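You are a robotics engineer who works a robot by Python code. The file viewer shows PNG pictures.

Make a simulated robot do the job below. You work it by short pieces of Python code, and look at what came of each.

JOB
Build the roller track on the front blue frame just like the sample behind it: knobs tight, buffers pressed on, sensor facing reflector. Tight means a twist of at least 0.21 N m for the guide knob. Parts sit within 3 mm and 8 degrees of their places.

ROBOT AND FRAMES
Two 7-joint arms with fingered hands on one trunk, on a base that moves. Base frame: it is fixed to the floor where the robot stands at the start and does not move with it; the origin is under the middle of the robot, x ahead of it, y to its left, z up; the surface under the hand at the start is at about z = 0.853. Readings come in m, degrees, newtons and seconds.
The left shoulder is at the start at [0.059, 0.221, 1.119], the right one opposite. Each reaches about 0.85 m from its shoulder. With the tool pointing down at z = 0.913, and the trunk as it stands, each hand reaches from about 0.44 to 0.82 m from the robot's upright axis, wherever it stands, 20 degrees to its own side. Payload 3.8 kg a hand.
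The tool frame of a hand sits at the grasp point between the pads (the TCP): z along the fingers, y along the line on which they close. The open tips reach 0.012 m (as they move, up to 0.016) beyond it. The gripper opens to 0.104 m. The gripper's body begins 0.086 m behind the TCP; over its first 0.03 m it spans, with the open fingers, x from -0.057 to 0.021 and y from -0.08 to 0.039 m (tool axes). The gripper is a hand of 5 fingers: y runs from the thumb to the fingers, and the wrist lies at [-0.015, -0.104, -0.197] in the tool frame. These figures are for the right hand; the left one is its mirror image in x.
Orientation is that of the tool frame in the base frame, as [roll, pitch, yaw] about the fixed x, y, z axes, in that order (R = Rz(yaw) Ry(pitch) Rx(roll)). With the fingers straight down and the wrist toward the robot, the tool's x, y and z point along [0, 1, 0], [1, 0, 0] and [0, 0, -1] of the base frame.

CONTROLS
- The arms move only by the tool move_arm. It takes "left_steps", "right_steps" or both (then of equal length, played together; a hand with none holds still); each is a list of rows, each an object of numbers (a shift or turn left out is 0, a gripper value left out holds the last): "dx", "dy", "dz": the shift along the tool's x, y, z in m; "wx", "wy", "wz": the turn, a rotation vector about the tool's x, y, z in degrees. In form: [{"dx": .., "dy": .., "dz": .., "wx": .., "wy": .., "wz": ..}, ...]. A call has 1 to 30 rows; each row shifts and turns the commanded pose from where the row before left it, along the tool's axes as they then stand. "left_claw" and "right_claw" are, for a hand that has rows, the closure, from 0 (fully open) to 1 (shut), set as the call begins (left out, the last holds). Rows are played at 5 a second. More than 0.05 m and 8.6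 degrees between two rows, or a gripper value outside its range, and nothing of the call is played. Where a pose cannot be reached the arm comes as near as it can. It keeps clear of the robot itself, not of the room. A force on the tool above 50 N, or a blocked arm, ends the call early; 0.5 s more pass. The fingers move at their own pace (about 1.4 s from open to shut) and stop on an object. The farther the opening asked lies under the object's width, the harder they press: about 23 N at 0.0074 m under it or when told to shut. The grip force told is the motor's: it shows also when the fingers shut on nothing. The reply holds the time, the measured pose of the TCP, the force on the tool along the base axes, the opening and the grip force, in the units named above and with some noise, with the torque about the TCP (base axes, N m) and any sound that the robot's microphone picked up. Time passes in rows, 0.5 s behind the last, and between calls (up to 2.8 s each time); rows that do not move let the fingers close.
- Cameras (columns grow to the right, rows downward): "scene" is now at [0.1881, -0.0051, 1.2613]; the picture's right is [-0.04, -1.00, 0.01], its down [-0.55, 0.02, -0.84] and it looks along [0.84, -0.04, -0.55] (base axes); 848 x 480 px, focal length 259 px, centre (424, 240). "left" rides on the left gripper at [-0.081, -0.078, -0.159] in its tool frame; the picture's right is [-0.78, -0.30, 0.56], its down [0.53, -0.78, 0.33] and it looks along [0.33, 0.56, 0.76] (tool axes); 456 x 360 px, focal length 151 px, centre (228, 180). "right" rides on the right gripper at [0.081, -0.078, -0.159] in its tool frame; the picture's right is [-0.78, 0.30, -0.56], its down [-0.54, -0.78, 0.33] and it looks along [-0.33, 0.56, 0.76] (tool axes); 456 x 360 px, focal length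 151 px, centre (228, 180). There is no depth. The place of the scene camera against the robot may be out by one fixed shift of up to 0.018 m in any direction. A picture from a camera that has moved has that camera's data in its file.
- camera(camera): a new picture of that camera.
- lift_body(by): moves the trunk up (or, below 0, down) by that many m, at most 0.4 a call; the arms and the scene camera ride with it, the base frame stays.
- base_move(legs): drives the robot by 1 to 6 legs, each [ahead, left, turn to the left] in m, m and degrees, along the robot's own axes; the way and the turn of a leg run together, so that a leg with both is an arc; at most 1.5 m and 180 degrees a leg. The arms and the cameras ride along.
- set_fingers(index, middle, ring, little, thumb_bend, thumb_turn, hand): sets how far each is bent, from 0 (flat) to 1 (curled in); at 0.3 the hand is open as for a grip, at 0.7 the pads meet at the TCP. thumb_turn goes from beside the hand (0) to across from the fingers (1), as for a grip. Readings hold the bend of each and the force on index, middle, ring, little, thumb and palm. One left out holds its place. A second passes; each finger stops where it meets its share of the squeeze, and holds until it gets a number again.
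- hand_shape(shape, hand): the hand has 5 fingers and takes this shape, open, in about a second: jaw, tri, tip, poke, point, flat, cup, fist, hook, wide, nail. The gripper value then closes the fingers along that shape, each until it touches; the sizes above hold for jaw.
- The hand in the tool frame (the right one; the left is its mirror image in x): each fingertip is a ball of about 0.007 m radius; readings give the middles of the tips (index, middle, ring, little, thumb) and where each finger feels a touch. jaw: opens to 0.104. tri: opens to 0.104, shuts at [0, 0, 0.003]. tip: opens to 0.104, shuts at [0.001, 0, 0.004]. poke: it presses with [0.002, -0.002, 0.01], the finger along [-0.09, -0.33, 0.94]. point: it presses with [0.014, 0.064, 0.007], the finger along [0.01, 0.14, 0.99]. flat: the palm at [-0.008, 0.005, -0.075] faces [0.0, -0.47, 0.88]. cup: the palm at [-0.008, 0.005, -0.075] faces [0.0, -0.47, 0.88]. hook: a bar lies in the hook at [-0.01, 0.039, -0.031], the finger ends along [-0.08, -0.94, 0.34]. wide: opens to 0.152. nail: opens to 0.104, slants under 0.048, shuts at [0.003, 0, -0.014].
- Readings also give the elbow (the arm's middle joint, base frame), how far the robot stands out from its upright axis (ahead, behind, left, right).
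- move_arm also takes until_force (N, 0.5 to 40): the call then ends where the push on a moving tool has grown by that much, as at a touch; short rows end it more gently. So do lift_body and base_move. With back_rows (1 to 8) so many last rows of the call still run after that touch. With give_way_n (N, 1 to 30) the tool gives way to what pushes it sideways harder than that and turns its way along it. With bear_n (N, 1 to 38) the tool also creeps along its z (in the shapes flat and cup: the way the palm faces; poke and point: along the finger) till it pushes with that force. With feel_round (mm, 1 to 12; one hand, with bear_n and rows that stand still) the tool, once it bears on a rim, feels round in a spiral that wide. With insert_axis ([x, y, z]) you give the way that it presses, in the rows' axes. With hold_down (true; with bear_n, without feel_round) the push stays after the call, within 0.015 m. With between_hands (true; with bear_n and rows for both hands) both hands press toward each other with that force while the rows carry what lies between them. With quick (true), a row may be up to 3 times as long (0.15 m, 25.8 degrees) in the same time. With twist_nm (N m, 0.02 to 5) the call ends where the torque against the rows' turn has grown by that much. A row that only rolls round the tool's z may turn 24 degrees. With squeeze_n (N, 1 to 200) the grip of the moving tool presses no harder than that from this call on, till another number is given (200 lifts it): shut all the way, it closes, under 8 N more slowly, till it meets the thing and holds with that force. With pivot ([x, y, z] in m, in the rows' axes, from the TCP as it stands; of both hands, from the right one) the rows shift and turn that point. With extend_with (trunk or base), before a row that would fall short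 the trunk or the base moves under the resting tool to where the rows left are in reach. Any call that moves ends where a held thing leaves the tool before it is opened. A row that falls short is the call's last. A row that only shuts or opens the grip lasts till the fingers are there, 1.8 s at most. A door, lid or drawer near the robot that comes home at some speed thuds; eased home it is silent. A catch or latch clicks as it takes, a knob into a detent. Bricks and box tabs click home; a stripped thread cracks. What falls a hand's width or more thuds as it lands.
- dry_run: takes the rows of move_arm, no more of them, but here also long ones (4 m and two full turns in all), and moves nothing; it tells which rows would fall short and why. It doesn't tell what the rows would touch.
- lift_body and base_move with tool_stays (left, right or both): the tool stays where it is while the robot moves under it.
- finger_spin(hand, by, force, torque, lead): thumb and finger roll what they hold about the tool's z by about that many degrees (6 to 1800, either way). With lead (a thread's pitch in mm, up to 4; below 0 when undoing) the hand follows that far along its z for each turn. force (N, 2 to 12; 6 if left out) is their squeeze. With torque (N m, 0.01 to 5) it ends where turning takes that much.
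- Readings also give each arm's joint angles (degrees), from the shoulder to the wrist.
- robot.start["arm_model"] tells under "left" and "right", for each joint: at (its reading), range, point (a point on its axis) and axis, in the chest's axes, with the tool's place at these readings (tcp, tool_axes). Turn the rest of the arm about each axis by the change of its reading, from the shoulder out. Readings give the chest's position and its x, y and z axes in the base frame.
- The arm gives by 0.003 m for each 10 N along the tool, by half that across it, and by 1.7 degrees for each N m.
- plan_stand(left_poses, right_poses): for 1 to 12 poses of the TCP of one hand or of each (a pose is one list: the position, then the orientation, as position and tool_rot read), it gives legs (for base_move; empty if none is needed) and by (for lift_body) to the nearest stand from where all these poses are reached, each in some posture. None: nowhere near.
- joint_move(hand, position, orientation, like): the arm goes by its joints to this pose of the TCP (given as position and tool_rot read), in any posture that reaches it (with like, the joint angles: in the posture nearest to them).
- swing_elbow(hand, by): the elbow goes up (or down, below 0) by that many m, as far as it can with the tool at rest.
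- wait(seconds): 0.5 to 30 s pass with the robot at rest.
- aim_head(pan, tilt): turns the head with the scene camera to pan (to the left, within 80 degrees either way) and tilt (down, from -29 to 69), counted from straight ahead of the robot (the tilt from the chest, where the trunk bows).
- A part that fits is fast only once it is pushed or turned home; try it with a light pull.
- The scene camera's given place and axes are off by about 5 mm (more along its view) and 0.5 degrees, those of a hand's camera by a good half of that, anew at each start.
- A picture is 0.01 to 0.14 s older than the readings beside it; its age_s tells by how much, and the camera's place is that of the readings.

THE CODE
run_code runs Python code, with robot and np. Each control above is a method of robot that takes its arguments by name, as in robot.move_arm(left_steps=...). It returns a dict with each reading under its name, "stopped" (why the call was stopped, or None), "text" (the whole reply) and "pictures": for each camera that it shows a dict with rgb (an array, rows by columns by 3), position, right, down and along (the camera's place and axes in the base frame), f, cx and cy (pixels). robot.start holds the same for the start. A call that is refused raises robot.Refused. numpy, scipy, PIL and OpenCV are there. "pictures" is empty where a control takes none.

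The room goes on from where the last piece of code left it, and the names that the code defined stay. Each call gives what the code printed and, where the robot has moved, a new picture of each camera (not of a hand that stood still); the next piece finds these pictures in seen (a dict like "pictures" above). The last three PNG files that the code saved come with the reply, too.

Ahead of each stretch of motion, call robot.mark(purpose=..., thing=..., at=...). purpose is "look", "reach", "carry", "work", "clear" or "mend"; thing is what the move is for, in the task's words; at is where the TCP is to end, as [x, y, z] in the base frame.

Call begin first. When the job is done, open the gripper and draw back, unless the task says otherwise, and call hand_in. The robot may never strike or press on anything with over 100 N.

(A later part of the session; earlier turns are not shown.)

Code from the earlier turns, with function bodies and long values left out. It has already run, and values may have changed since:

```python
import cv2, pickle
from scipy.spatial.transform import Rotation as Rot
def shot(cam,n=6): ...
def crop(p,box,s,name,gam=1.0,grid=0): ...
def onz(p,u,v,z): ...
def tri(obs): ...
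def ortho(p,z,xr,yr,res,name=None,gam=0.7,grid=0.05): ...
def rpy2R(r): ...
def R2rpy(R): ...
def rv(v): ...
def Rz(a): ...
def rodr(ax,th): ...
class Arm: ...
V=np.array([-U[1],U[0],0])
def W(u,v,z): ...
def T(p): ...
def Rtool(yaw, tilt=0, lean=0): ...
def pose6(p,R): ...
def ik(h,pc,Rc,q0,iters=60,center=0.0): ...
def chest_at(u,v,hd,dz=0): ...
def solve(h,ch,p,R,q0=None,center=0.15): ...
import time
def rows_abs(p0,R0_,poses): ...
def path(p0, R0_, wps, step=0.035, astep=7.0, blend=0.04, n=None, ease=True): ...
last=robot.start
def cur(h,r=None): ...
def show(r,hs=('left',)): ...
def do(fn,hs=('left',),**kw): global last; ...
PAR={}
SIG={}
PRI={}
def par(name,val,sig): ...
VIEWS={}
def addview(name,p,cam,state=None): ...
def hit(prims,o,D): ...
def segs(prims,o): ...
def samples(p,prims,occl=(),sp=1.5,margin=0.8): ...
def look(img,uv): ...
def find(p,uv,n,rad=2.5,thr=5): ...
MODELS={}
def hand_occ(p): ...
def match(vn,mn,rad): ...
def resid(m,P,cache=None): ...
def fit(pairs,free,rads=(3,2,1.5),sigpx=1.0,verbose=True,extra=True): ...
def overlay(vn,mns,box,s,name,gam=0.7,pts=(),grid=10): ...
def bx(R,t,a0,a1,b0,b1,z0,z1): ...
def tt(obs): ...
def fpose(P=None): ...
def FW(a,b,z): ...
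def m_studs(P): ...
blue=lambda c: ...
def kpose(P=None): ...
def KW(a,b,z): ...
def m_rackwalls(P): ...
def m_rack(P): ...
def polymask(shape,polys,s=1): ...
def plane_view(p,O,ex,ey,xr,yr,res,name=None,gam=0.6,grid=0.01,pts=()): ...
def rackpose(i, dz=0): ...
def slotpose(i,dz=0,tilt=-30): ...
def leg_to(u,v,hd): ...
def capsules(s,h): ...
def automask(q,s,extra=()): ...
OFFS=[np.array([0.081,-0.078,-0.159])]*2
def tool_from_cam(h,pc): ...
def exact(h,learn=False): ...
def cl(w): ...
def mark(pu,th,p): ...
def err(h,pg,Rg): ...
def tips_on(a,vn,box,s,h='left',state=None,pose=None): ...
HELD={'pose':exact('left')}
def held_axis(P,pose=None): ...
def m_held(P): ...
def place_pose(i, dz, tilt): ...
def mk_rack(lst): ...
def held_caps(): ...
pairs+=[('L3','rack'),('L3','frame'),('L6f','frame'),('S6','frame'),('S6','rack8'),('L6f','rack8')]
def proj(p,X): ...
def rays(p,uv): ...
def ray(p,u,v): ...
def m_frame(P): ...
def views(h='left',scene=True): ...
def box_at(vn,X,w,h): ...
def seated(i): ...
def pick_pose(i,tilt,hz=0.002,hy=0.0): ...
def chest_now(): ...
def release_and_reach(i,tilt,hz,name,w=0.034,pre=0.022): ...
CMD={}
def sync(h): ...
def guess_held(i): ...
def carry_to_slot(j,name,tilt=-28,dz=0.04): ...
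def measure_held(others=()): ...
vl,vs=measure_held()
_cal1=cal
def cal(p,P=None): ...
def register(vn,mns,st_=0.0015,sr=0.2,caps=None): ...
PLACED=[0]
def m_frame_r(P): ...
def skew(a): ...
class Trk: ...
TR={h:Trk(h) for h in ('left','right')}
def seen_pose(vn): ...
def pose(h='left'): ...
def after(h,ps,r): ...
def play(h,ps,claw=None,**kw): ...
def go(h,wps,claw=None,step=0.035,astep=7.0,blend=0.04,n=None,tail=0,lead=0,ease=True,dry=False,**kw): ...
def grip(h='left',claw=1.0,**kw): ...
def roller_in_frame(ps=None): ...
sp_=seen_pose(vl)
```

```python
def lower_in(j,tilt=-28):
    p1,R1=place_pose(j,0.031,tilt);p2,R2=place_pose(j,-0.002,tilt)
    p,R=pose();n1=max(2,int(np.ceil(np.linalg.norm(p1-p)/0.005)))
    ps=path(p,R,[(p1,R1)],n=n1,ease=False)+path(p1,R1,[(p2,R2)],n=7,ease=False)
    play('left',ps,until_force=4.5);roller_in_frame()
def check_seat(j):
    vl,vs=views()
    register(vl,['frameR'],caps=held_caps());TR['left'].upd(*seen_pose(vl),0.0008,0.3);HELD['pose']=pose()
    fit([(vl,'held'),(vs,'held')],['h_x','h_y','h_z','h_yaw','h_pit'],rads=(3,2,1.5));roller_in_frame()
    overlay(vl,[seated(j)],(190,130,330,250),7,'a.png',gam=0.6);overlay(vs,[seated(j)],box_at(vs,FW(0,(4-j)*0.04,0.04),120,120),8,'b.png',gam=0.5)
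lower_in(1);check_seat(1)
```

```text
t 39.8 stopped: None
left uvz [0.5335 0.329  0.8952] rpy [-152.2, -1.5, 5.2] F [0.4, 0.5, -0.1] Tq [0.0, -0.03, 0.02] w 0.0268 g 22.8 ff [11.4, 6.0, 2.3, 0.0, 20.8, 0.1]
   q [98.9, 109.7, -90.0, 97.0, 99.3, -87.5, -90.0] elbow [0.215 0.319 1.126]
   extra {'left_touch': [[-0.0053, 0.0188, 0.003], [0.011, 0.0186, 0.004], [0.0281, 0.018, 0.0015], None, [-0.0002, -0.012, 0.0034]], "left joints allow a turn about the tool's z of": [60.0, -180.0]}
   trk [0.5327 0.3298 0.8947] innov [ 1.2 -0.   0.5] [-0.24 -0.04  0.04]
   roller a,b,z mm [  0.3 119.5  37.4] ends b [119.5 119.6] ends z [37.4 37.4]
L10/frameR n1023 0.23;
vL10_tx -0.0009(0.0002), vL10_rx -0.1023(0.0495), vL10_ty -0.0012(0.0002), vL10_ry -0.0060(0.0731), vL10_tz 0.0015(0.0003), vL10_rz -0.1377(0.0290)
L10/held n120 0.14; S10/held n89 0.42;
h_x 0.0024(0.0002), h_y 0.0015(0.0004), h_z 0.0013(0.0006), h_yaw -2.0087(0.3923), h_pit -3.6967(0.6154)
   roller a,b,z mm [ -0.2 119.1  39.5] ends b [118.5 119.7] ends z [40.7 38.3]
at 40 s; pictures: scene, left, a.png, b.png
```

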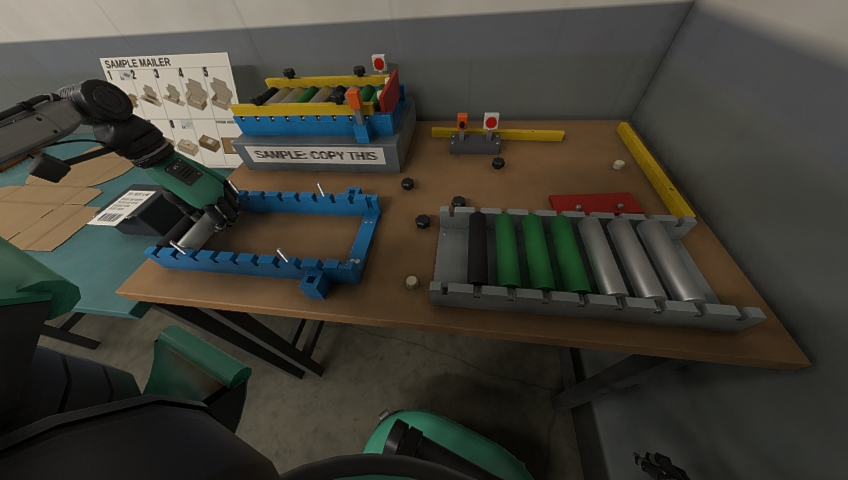

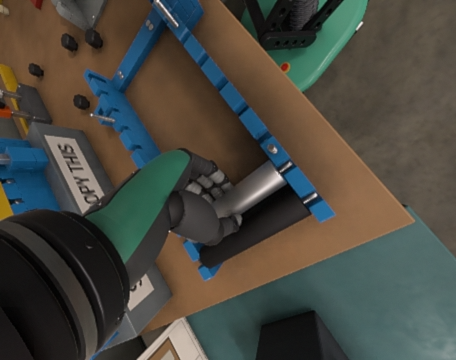

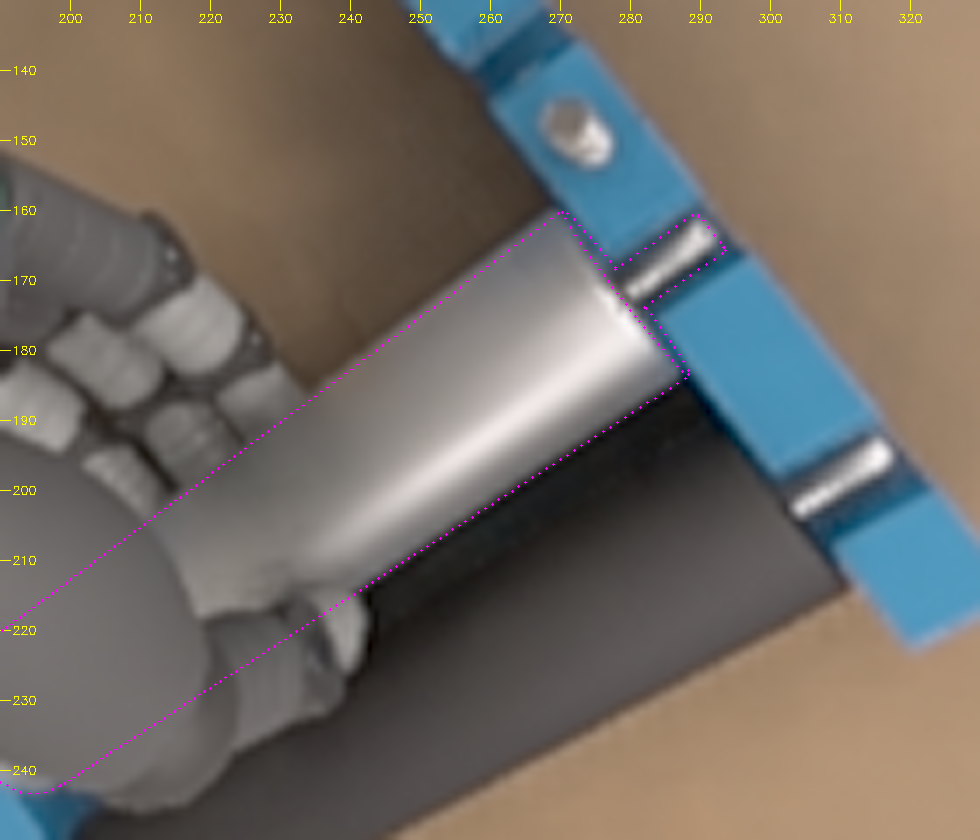

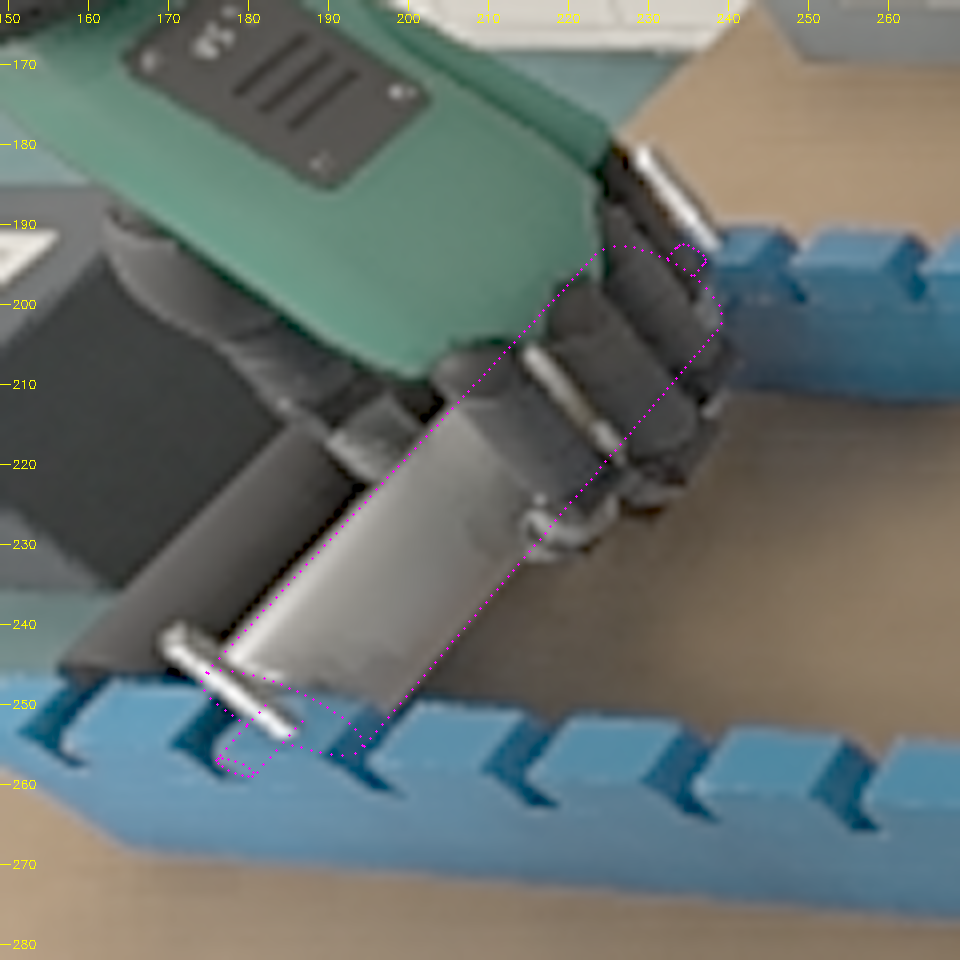

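```python
def release_and_reach(i,tilt,hz,name,w=0.034,pre=0.02):
    p,R=pose();pg,Rg=pick_pose(i,tilt,hz)
    p1=p+R[:,1]*0.0015-R[:,2]*0.001
    wps=[(p1-R[:,2]*0.03,R),(p1-R[:,2]*0.03+[0,0,0.04]-V*0.04,R),(pg+[0,0,0.075],Rg),(pg-Rg[:,2]*pre,Rg)]
    ps=[(p1,R),(p1-R[:,2]*0.003,R)]+path(p1-R[:,2]*0.003,R,wps,step=0.045,blend=0.04)
    mark('reach',name,pg)
    play('left',ps,cl(w))
    return pg,Rg
def descend_grip(i,pg,Rg,uf=6):
    go('left',[(pg,Rg)],step=0.005,ease=False,until_force=uf)
    grip();p,R=pose();print('   centre in tool',R.T@(rackpose(i)[0]-p))
def guess_held(i):
    p,R=pose();c=R.T@(rackpose(i)[0]-p)
    for k,v,s in [('h_x',c[0],0.002),('h_y',0.002,0.002),('h_z',c[2]+0.001,0.003),('h_yaw',-2,2),('h_pit',-2.7,2)]: par(k,float(v),s)
def carry_to_slot(j,name,tilt=-31,dz=0.036):
    p,R=pose();pp,Rp=place_pose(j,dz,tilt)
    mark('carry',name,place_pose(j,0,tilt)[0])
    go('left',[(p+[0,0,0.03],R),(p+[0,0,0.08],R),(pp+[0,0,0.08-dz],Rp),(pp,Rp)],step=0.042,blend=0.045)
def measure_held():
    vl,vs=views()
    register(vl,['frameR'],caps=held_caps());register(vs,['frameR'],caps=held_caps());HELD['pose']=pose()
    fit([(vl,'held'),(vs,'held')],['h_x','h_y','h_z','h_yaw','h_pit'],rads=(4,3,2,1.5,1.5));roller_in_frame()
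    overlay(vl,['held'],(190,130,330,250),7,'a.png',gam=0.6);overlay(vs,['held'],box_at(vs,held_axis(PAR)[0],130,130),7,'b.png',gam=0.5)
    return vl,vs
PLACED.append(1)
pg,Rg=release_and_reach(7,-14,0.001,'steel roller')
vl,vs=views()
MODELS['rackN']=(mk_rack([1,2,3,4,5,6,7]),None)
register(vl,['rackN']);print('seen-trk',(T(seen_pose(vl)[0]-pose()[0])*1000).round(1))
overlay(vl,['rackN'],(170,130,330,260),7,'a.png',gam=0.6);
```

```text
t 45.2 stopped: None
left uvz [ 0.5155 -0.4971  0.9149] rpy [-165.9, 0.2, 8.0] F [-0.4, 0.7, 0.0] Tq [-0.01, 0.0, 0.0] w 0.0342 g 0.1 ff [0.0, 0.1, 0.1, 0.0, 0.0, 0.0]
   q [101.5, -8.3, -89.8, 58.6, 94.5, -68.3, -7.7] elbow [ 0.461 -0.121  1.126]
   extra {"left joints allow a turn about the tool's z of": [30.0, -80.0]}
   trk [ 0.5166 -0.4969  0.9135] innov [-1.8 -0.2  1.3] [ 0.1   0.2  -0.24]
L11/rackN n1322 0.22;
vL11_tx -0.0019(0.0003), vL11_rx 0.0205(0.1134), vL11_ty 0.0012(0.0004), vL11_ry 0.0228(0.0835), vL11_tz 0.0010(0.0002), vL11_rz 0.0700(0.0352)
seen-trk [-1.4  1.6  0.6]
at 45 s; pictures: scene, left, a.png
```

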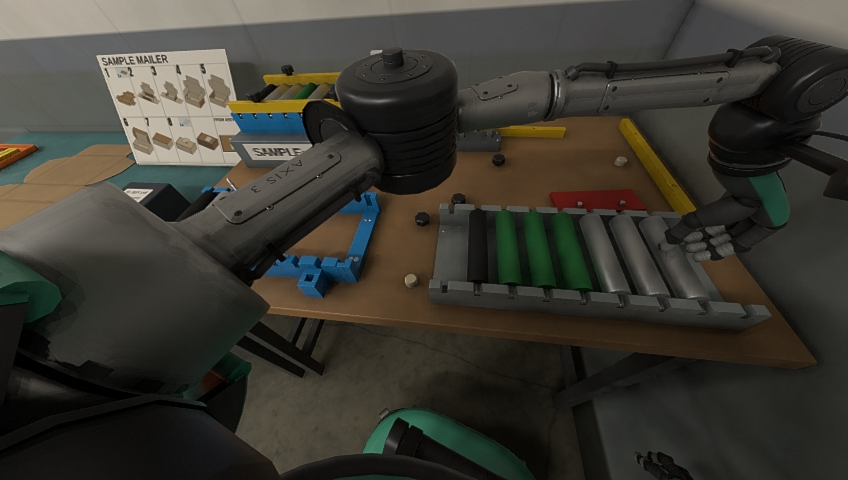

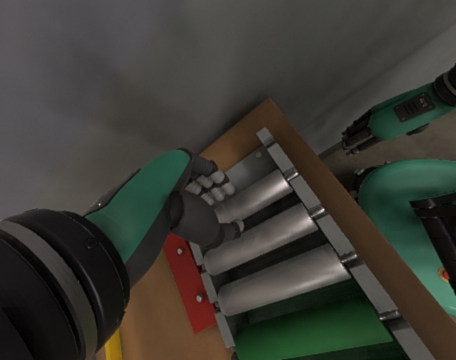

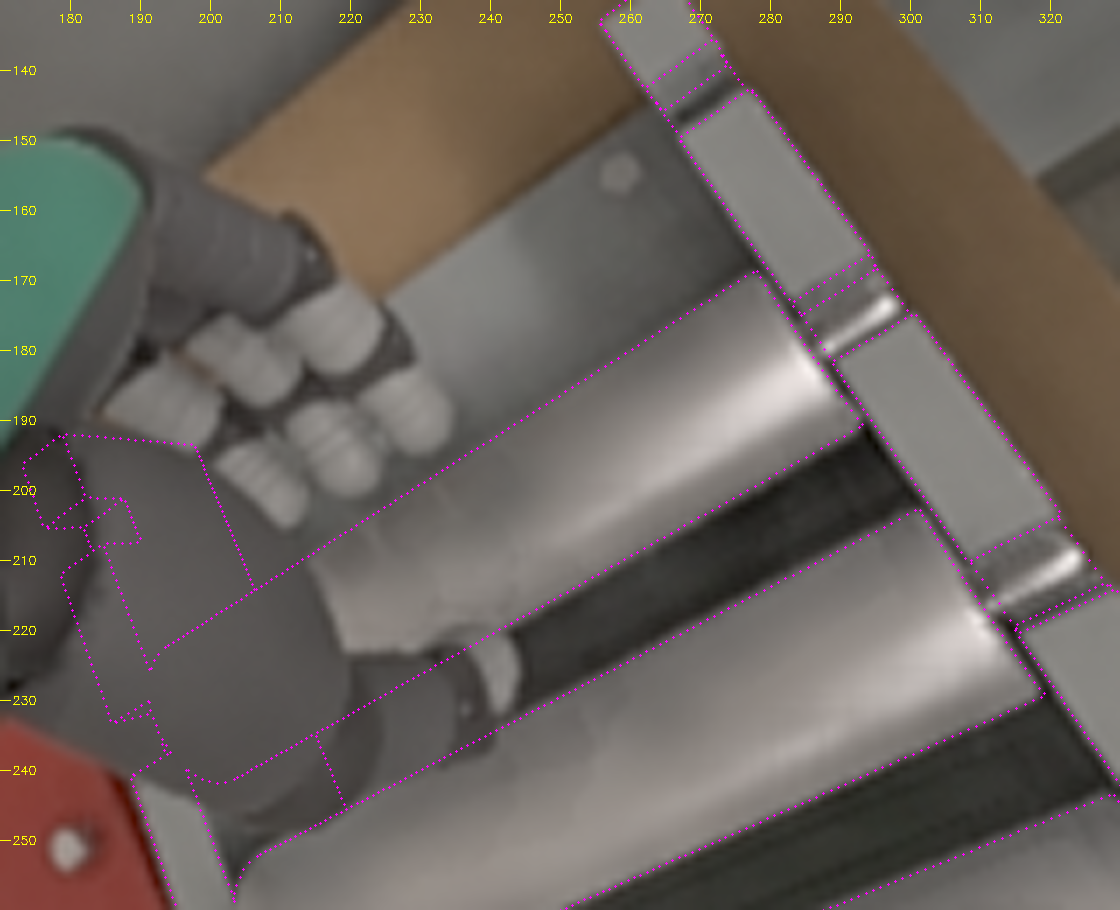

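```python
def fit(pairs,free,rads=(3,2,1.5),sigpx=1.0,verbose=True,extra=True,quiet=()):
    free=[k for k in PAR if any(k==f or (f.endswith('*') and k.startswith(f[:-1])) for f in free)]
    class Spy(dict):
        def __getitem__(s,k): s.used.add(k);return dict.__getitem__(s,k)
    sg=np.array([SIG[k] for k in free])
    for rad in rads:
        ms=[m for m in (match(v,mn,rad) for v,mn in pairs) if m is not None and len(m['idx'])>0]
        if not ms: print('no matches');return []
        Js=[];r0=[];caches={}
        for m in ms:
            sp=Spy(PAR);sp.used=set();r=resid(m,sp);J=np.zeros((len(r),len(free)))
            for j,k in enumerate(free):
                if k in sp.used:
                    P=dict(PAR);P[k]+=SIG[k]*0.01;J[:,j]=(resid(m,P,caches.setdefault(k,{}))-r)/0.01
            Js.append(J);r0.append(r)
        J=np.concatenate(Js);r0=np.concatenate(r0);w0=np.concatenate([m['w'] for m in ms])
        x0=np.array([(PAR[k]-PRI[k])/SIG[k] for k in free]);dx=np.zeros(len(free))
        for it in range(8):
            r=r0+J@dx;w=w0/(1+(r/(0.25*rad))**2)/sigpx**2
            H=J.T@(J*w[:,None])+np.eye(len(free))
            dx=np.linalg.solve(H,-J.T@(w*r0)-x0)
        for k,d in zip(free,dx): PAR[k]+=d*SIG[k]
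    sd=np.sqrt(np.diag(np.linalg.inv(H)))*sg
    if verbose:
        print(' '.join('%s/%s n%d %.2f;'%(m['vn'],m['mn'],len(m['idx']),np.median(np.abs(resid(m,PAR)))) for m in ms))
        print(', '.join('%s %.4f(%.4f)'%(k,PAR[k],s) for k,s in zip(free,sd) if not k.startswith(tuple(quiet) or '#')))
    return ms
MODELS['frame0']=(lambda P:m_frame(P)+[('cyl',fpose(P)[0]@np.array([-0.073,0.16,0.039])+fpose(P)[1],fpose(P)[0]@np.array([0.073,0.16,0.039])+fpose(P)[1],0.016)],blue)
MODELS['rack7']=(mk_rack([1,2,3,4,5,6,7]),None)
for v in ('L9','L10'):
    m_=np.zeros((360,456),np.uint8);cv2.fillPoly(m_,[np.array([(200,205),(270,157),(295,160),(290,186),(215,235)])],1);VIEWS[v]['mask']=VIEWS[v]['mask']|m_
pairs2=[p_ for p_ in pairs if p_[0]!='S1']+[('L9','frame0'),('L10','frame0'),('L8','rack8'),('L11','rack7'),('L9','rack7')]
for v in set(p_[0] for p_ in pairs2):
    for k in 'xyz': par('v%s_t%s'%(v,k),0.0,0.0007);par('v%s_r%s'%(v,k),0.0,0.08)
t0=time.time()
fit(pairs2,['f_*','k_*','scene*','left*','right*','zt']+['v%s_*'%v for v in set(p_[0] for p_ in pairs2)],rads=(2.5,1.5,1.5),quiet=('v',));print(time.time()-t0)
for v in sorted(set(p_[0] for p_ in pairs2)): print(v,(T(np.array([PAR['v%s_t%s'%(v,k)] for k in 'xyz']))*1000).round(1),np.array([PAR['v%s_r%s'%(v,k)] for k in 'xyz']).round(2))
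```

```text
S0/frame n1631 0.18; L0/frame n647 0.22; R0/frame n471 0.21; L1/frame n838 0.17; S0/rack n1642 0.19; L0/rack n867 0.27; R0/rack n1166 0.22; L1/rack n671 0.25; S2/frame n966 0.21; S2/rack n2355 0.20; L2/frame n213 0.24; L2/rack n1029 0.22; L3/rack n908 0.22; L3/frame n66 0.18; L6f/frame n833 0.18; S6/frame n1398 0.19; S6/rack8 n2296 0.19; L6f/rack8 n203 0.32; L9/frame0 n985 0.18; L10/frame0 n1035 0.17; L8/rack8 n1199 0.17; L11/rack7 n1320 0.21; L9/rack7 n88 0.17;
scene_tx 0.0010(0.0025), scene_rx 0.3337(0.0637), scene_ty 0.0013(0.0028), scene_ry -0.2036(0.0596), scene_tz -0.0048(0.0022), scene_rz -0.0558(0.0556), left_tx 0.0001(0.0007), left_rx -0.1269(0.0449), left_ty 0.0029(0.0007), left_ry -0.0341(0.0488), left_tz 0.0026(0.0009), left_rz 0.0610(0.0473), right_tx -0.0001(0.0012), right_rx 0.0575(0.1269), right_ty -0.0012(0.0011), right_ry -0.1469(0.1307), right_tz -0.0038(0.0012), right_rz -0.1137(0.0966), scene_sx -0.0076(0.0016), scene_sy -0.0017(0.0025), scene_sz 0.0069(0.0033), zt 0.8534(0.0010), f_u 0.5365(0.0007), f_v 0.2103(0.0006), f_yaw 0.5567(0.0449), f_p 0.0400(0.0000), f_sw 0.0108(0.0001), f_hb 0.0352(0.0002), f_ht 0.0489(0.0001), f_ai 0.0747(0.0001), f_ao 0.0910(0.0001), f_bl 0.1834(0.0003), f_br -0.2133(0.0002), f_g -0.1978(0.0003), f_gw 0.0116(0.0004), f_ga 0.0829(0.0003), f_gz 0.0251(0.0007), f_sb -0.1502(0.0002), f_sa 0.1099(0.0002), f_so 0.0149(0.0001), f_sh 0.0063(0.0002), f_sz 0.0389(0.0002), f_cz 0.0107(0.0001), f_cl 0.1500(0.0003), f_cr -0.1828(0.0002), f_st 0.1000(0.0020), f_sta 0.0825(0.0020), f_stz 0.0770(0.0040), k_u 0.5169(0.0007), k_v -0.3500(0.0007), k_yaw 0.5816(0.0452), k_p 0.0479(0.0000), k_sw 0.0122(0.0001), k_hb 0.0354(0.0002), k_ht 0.0486(0.0002), k_ai 0.0756(0.0001), k_ao 0.0900(0.0001), k_bl 0.2146(0.0003), k_r 0.0161(0.0000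), k_l 0.0736(0.0001), k_z 0.0385(0.0002), k_ar 0.0030(0.0010), k_al 0.0870(0.0030), scene_f -0.0007(0.0012), scene_k1 -0.0001(0.0004), scene_cx -0.0226(0.0931), scene_cy 0.0056(0.0984), left_f 0.0002(0.0013), left_k1 -0.0001(0.0004), left_cx -0.0202(0.0895), left_cy -0.0513(0.0886), right_f -0.0009(0.0018), right_k1 -0.0005(0.0008), right_cx -0.0144(0.0985), right_cy -0.0044(0.0981), f_cl2 0.1796(0.0003)
13.051984548568726
L0 [-0.1  0.   0.1] [ 0.04 -0.01  0.02]
L1 [ 0.1  0.2 -0.6] [-0.01  0.01  0.01]
L10 [-0.2 -0.3  0.5] [-0.04  0.02 -0.06]
L11 [-0.5  0.2  0.4] [-0.01  0.05  0.06]
L2 [ 0.4 -0.3 -0.6] [-0.02  0.01 -0.04]
L3 [ 1.   0.1 -0.2] [-0.04 -0.04  0.04]
L6f [ 0.7  0.6 -1. ] [ 0.09 -0.    0.05]
L8 [-0.2 -0.2  0.4] [ 0.03 -0.03 -0.02]
L9 [-1.  -0.7  0.5] [-0.01  0.03 -0.02]
R0 [-0.1  0.3  0.4] [0.   0.01 0.01]
S0 [-0.1  0.3  0.1] [0.01 0.   0.01]
S2 [-0.  -0.2  0. ] [ 0.   -0.01  0.  ]
S6 [ 0.  -0.1 -0.1] [-0.01 -0.01 -0.  ]
at 45 s; pictures: none, as the robot has not moved
```

```python
TR['left'].upd(*seen_pose('L11'),0.0006,0.1)
pg,Rg=pick_pose(7,-14,0.001)
descend_grip(7,pg,Rg)
guess_held(7);carry_to_slot(2,'steel roller');vl,vs=measure_held()
```

```text
t 46.7 stopped: None
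left uvz [ 0.5188 -0.4939  0.8929] rpy [-165.7, 0.2, 8.5] F [0.6, -1.2, 0.9] Tq [0.03, 0.0, 0.03] w 0.0332 g 0.0 ff [0.1, 0.2, 0.0, 0.1, 0.9, 0.0]
   q [99.4, -7.5, -90.8, 59.5, 92.8, -66.4, -7.2] elbow [ 0.463 -0.121  1.118]
   extra {'left_touch': [None, None, None, None, [-0.0034, -0.0324, 0.0065]], "left joints allow a turn about the tool's z of": [30.0, -80.0]}
   trk [ 0.5186 -0.4939  0.8928] innov [ 1.   0.1 -0. ] [0.3  0.2  0.22]
t 47.8 stopped: None
left uvz [ 0.5185 -0.4943  0.8917] rpy [-165.9, 0.3, 8.1] F [-0.5, -1.7, 0.3] Tq [-0.02, 0.01, -0.19] w 0.0232 g 22.7 ff [12.7, 6.7, 4.0, 1.4, 21.7, 0.0]
   q [99.3, -7.6, -90.8, 59.3, 92.8, -66.4, -7.5] elbow [ 0.46  -0.12   1.114]
   extra {'left_mean force': [0.53, -1.53, 0.16], 'left_touch': [[-0.0042, 0.0162, 0.0037], [0.0107, 0.0154, 0.003], [0.028, 0.0169, 0.0002], [0.0426, 0.012, -0.0088], [0.0, -0.0147, 0.0016]], 'right_mean force': [0.14, 0.07, -0.08], "left joints allow a turn about the tool's z of": [30.0, -80.0]}
   trk [ 0.5186 -0.494   0.8924] innov [-0.  -0.5 -2. ] [ 0.05  0.28 -0.22]
   tips [[-0.0049, 0.0202, 0.004], [0.0117, 0.0205, 0.0041], [0.0274, 0.0213, -0.0002], [0.0432, 0.0158, -0.0121], [0.0003, -0.02, 0.0021]]
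   centre in tool [-0.0003 -0.0002  0.0005]
t 53.0 stopped: None
left uvz [0.5365 0.293  0.9309] rpy [-149.2, -1.2, 4.9] F [-0.8, -1.1, -2.5] Tq [0.0, 0.02, -0.04] w 0.0224 g 23.0 ff [13.5, 5.9, 4.0, 0.5, 22.6, 0.1]
   q [103.0, 108.7, -86.1, 104.3, 96.7, -94.4, -80.9] elbow [0.218 0.315 1.116]
   extra {'left_touch': [[-0.0069, 0.0164, 0.0026], [0.0108, 0.0147, 0.0029], [0.027, 0.0152, 0.0008], [0.0422, 0.0104, -0.0097], [0.0015, -0.0144, 0.002]], "left joints allow a turn about the tool's z of": [40.0, -160.0]}
   trk [0.5366 0.2922 0.9306] innov [ 0.8  2.  -0.5] [-0.23  0.09 -0.26]
L12/frameR n1159 0.19;
vL12_tx -0.0006(0.0003), vL12_rx 0.0610(0.0589), vL12_ty 0.0003(0.0003), vL12_ry -0.0258(0.0737), vL12_tz 0.0002(0.0002), vL12_rz 0.0203(0.0281)
S12/frameR n1144 0.22;
vS12_tx -0.0004(0.0006), vS12_rx -0.0395(0.0725), vS12_ty 0.0001(0.0005), vS12_ry -0.0378(0.0734), vS12_tz 0.0001(0.0008), vS12_rz -0.0285(0.0477)
L12/held n122 0.22; S12/held n72 0.52;
h_x -0.0002(0.0002), h_y -0.0008(0.0004), h_z 0.0028(0.0008), h_yaw -1.6526(0.4061), h_pit -3.5823(0.6979)
   roller a,b,z mm [ 0.9 84.  75.2] ends b [83.9 84.1] ends z [76.6 73.9]
at 53 s; pictures: scene, left, a.png, b.png
```

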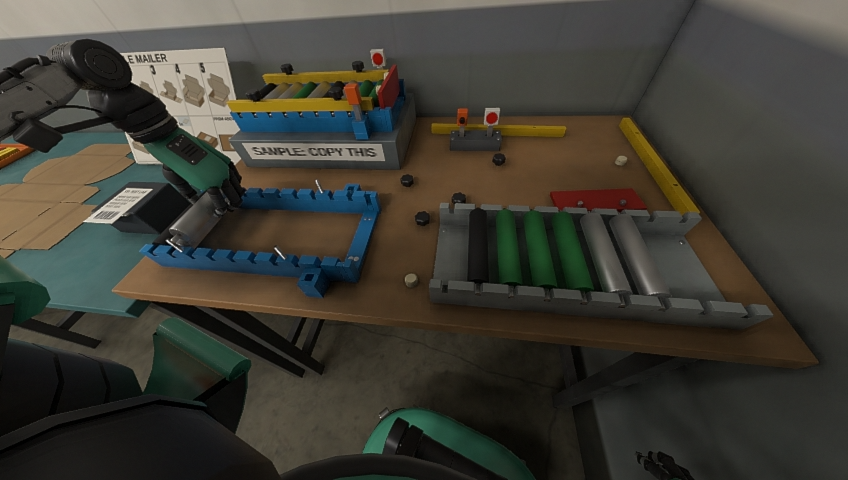

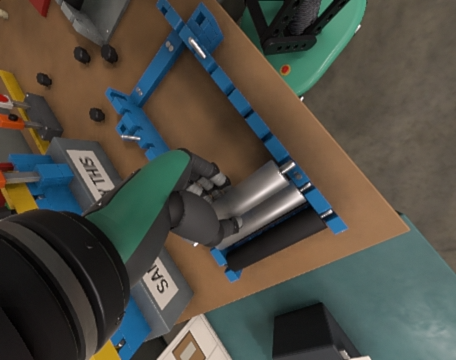

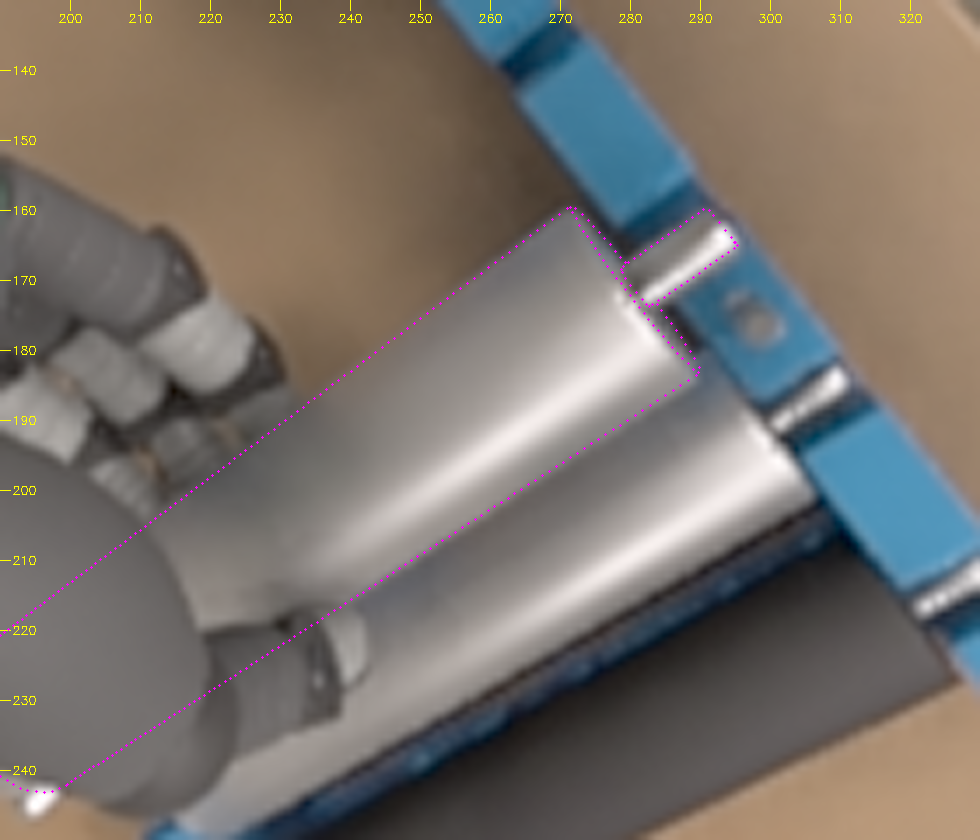

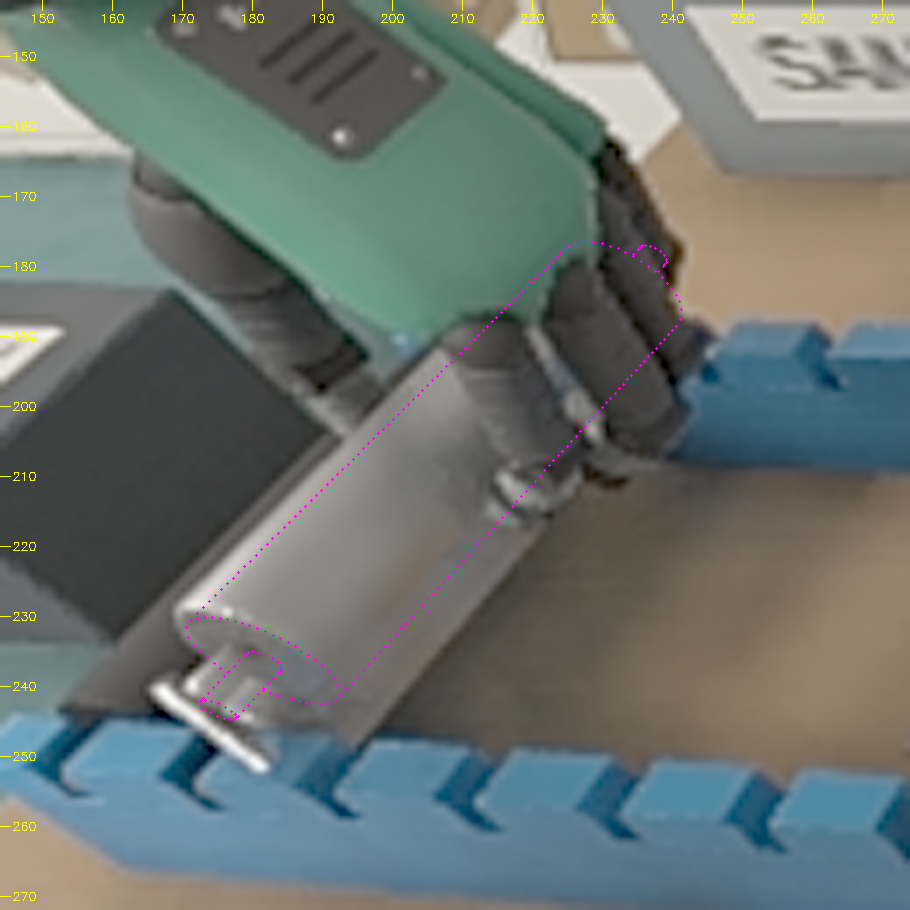

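```python
def held_prior():
    t=last['left_touch'];hy=(np.mean([t[0][1],t[1][1]])+t[4][1])/2
    par('h_y',float(hy),0.0008);par('h_z',0.0,0.002)
    for k in ('h_yaw','h_pit'): PAR[k]=PRI[k]
def refit_held(vl,vs,rads=(1.5,1.2,1.2,1.0)):
    fit([(vl,'held'),(vs,'held')],['h_x','h_y','h_z','h_yaw','h_pit'],rads=rads);roller_in_frame()
    overlay(vl,['held'],(190,130,330,250),7,'a.png',gam=0.6);overlay(vs,['held'],box_at(vs,held_axis(PAR)[0],130,130),7,'b.png',gam=0.5)
TR['left'].upd(*seen_pose(vl),0.0005,0.1);HELD['pose']=pose()
held_prior();refit_held(vl,vs)
```

```text
L12/held n114 0.22; S12/held n61 0.28;
h_x -0.0000(0.0002), h_y -0.0001(0.0004), h_z 0.0017(0.0007), h_yaw -1.8418(0.3993), h_pit -2.9834(0.7002)
   roller a,b,z mm [ 1.  83.8 75.6] ends b [83.9 83.6] ends z [76.1 75.1]
at 53 s; pictures: a.png, b.png
```

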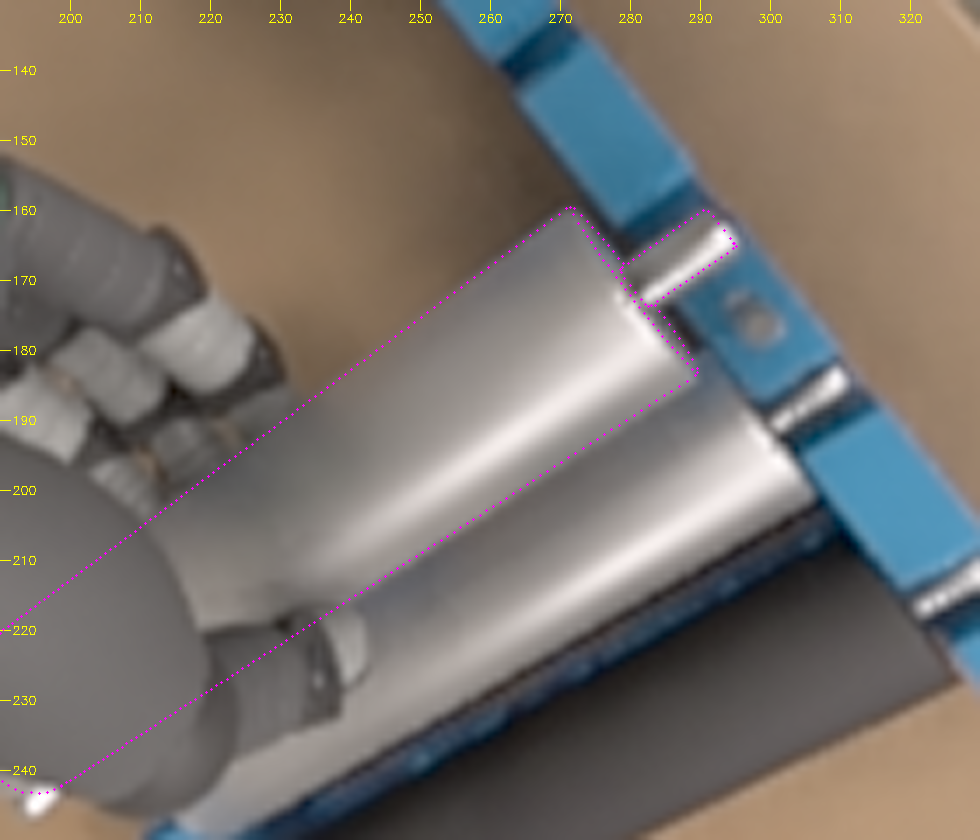

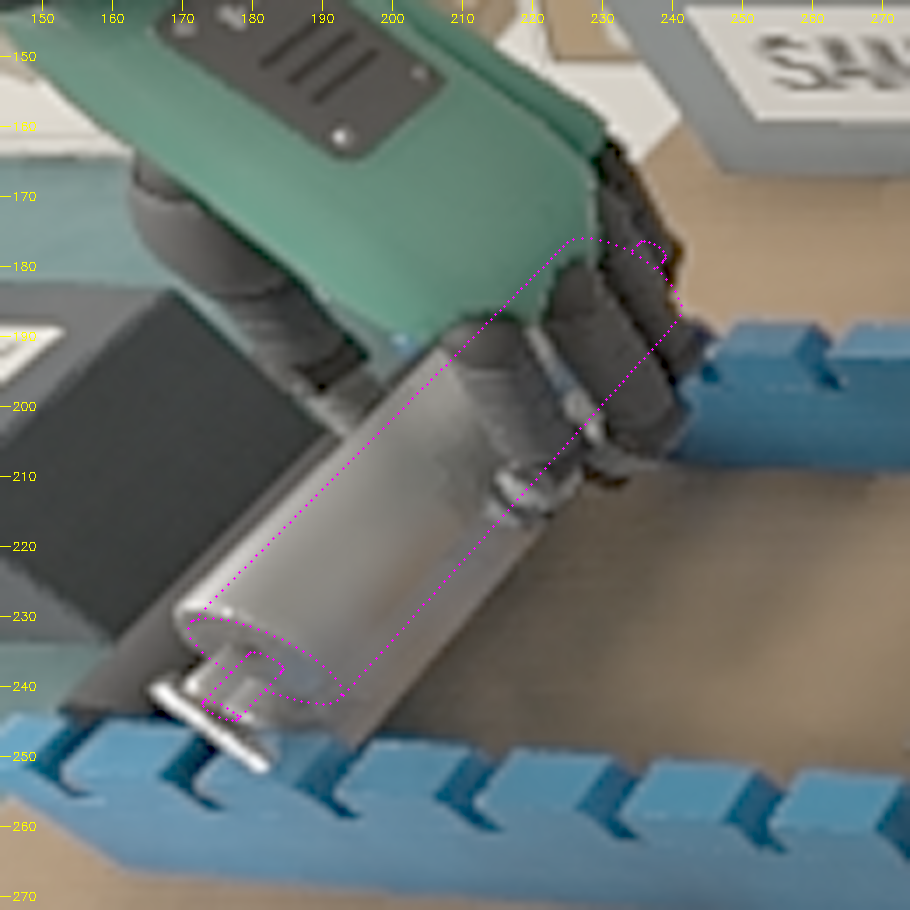

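```python
def score(pairs):
    s=0
    for v,mn in pairs:
        p=cal(VIEWS[v]);idx,ts,uv,n,sil=samples(p,MODELS[mn][0](PAR),sp=1.0)
        ok=p['mask'][uv[:,1].astype(int),uv[:,0].astype(int)]==0
        g=np.linalg.norm(look(p['sm'],uv+0.5*n)-look(p['sm'],uv-0.5*n),axis=1);s+=np.sqrt(g[ok]).mean()
    return s
def multi_held(vl,vs):
    ks=['h_x','h_y','h_z','h_yaw','h_pit'];res=[];P0={k:PRI[k] for k in ks}
    for dz in (-0.002,0.001):
        for dp in (-3,0,3):
            PAR.update(P0);PAR['h_z']+=dz;PAR['h_pit']+=dp;PAR['h_yaw']+=0.6*dp;PAR['h_y']-=0.5*dz
            fit([(vl,'held'),(vs,'held')],ks,rads=(2,1.5,1.2,1.0),verbose=False)
            res.append((score([(vl,'held'),(vs,'held')]),{k:PAR[k] for k in ks}))
    res.sort(key=lambda x:-x[0])
    for s,d in res: print(round(s,2),np.array(list(d.values())))
    PAR.update(res[0][1]);refit_held(vl,vs,(1.0,))
multi_held(vl,vs)
```

```text
9.52 [-0.0002 -0.      0.0018 -1.7508 -3.139 ]
9.49 [-0.0001 -0.      0.0018 -1.7843 -3.0819]
9.48 [-0.0001 -0.0001  0.0017 -1.8135 -3.0392]
7.33 [-0.0002  0.0009 -0.0019 -3.8677 -3.1808]
7.28 [-0.0012  0.001  -0.002  -3.6798 -3.3203]
7.25 [-0.001   0.0012 -0.0029 -4.4502 -4.0731]
L12/held n115 0.23; S12/held n62 0.32;
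h_x -0.0001(0.0002), h_y -0.0000(0.0004), h_z 0.0017(0.0007), h_yaw -1.7938(0.3997), h_pit -3.0418(0.6999)
   roller a,b,z mm [ 1.  83.8 75.6] ends b [83.9 83.6] ends z [76.2 75. ]
at 53 s; pictures: a.png, b.png
```

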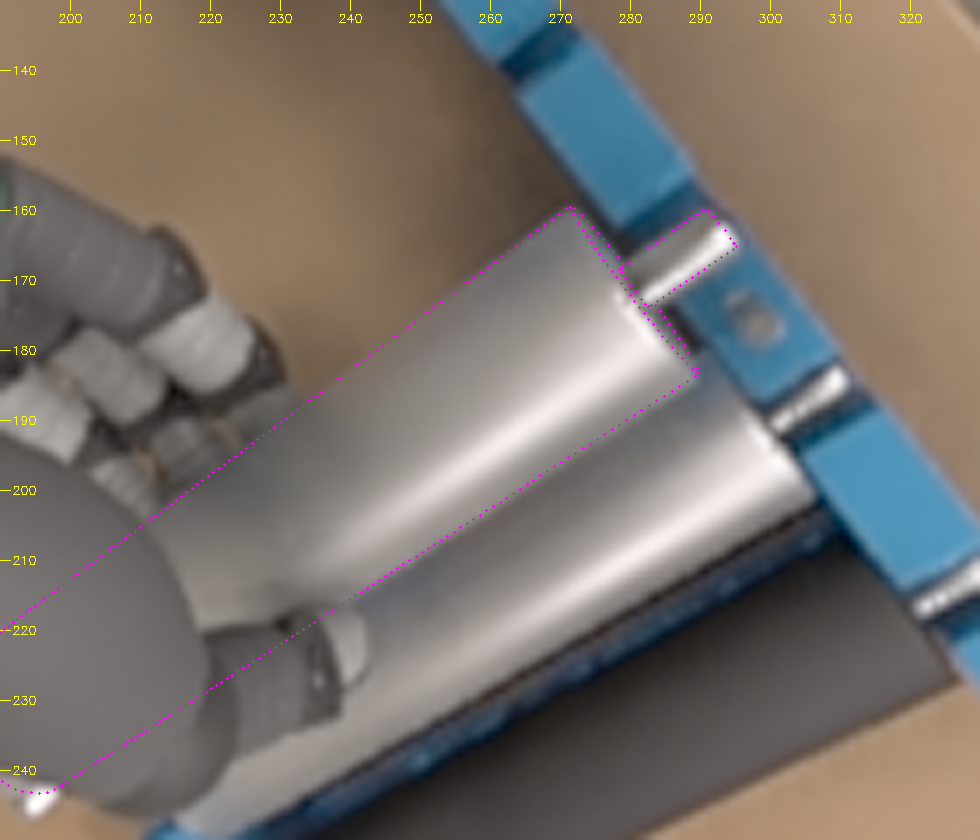

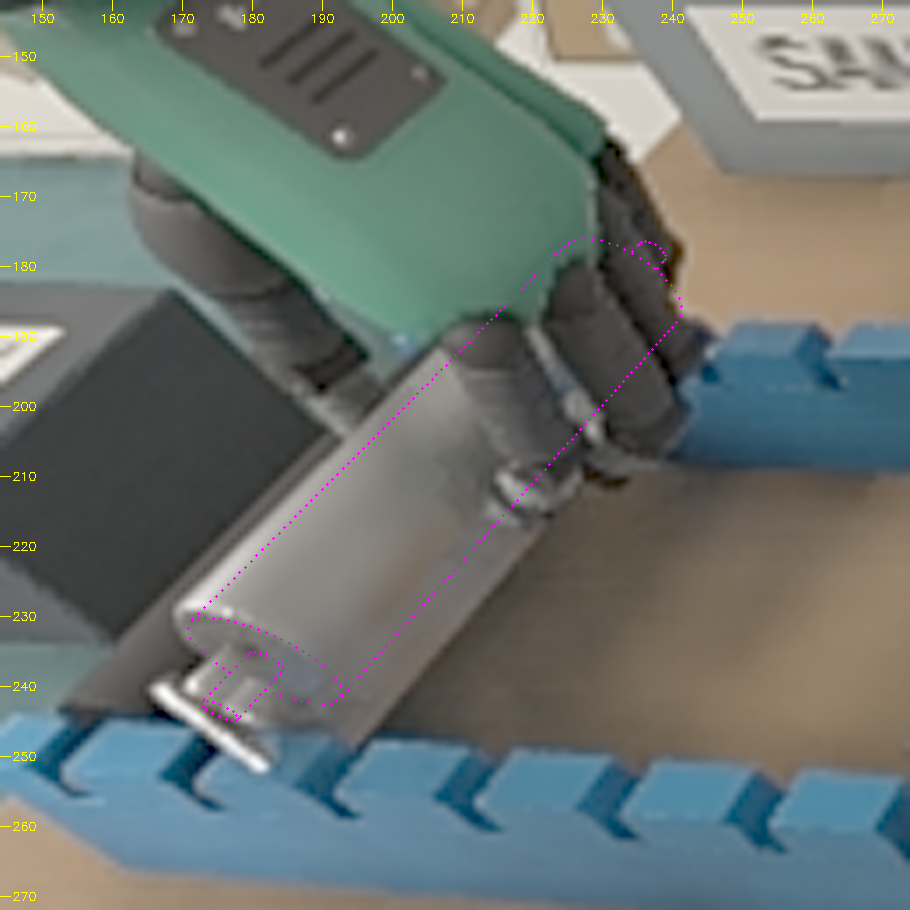

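```python
def lower_in(j,tilt=-31):
    p1,R1=place_pose(j,0.029,tilt);p2,R2=place_pose(j,-0.003,tilt)
    p,R=pose();n1=max(2,int(np.ceil(np.linalg.norm(p1-p)/0.005)))
    ps=path(p,R,[(p1,R1)],n=n1,ease=False)+path(p1,R1,[(p2,R2)],n=7,ease=False)
    play('left',ps,until_force=4.5);roller_in_frame()
def check_seat(j):
    vl,vs=views()
    overlay(vl,[seated(j)],(190,130,330,250),7,'a.png',gam=0.6);overlay(vs,[seated(j)],box_at(vs,FW(0,(4-j)*0.04,0.04),130,130),7,'b.png',gam=0.5)
lower_in(2);check_seat(2)
```

```text
t 55.5 stopped: stopped in row 9 (left hand): the force on the tool changed by as much as was asked; the commanded pose now lies on the row's line, as far along as the tool got
left uvz [0.5356 0.2887 0.8929] rpy [-148.4, -1.6, 5.0] F [0.5, 0.5, -0.9] Tq [0.08, 0.04, 0.04] w 0.0219 g 23.3 ff [13.0, 5.9, 3.8, 0.3, 31.1, 0.1]
   q [102.2, 109.6, -91.4, 106.4, 94.7, -88.1, -80.3] elbow [0.217 0.317 1.115]
   extra {'left_touch': [[-0.0072, 0.0158, 0.0037], [0.0105, 0.0145, 0.0027], [0.027, 0.0151, 0.0007], None, [-0.0017, -0.017, 0.0045]], "left joints allow a turn about the tool's z of": [50.0, -160.0], 'stopped in row 9 (left hand)': "the force on the tool changed by as much as was asked; the commanded pose now lies on the row's line, as far along as the tool got"}
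   trk [0.5356 0.289  0.8929] innov [-0.1 -1.  -0. ] [ 0.56  0.06 -0.14]
   roller a,b,z mm [-0.1 79.6 38.1] ends b [79.6 79.6] ends z [38.1 38.1]
at 56 s; pictures: scene, left, a.png, b.png
```

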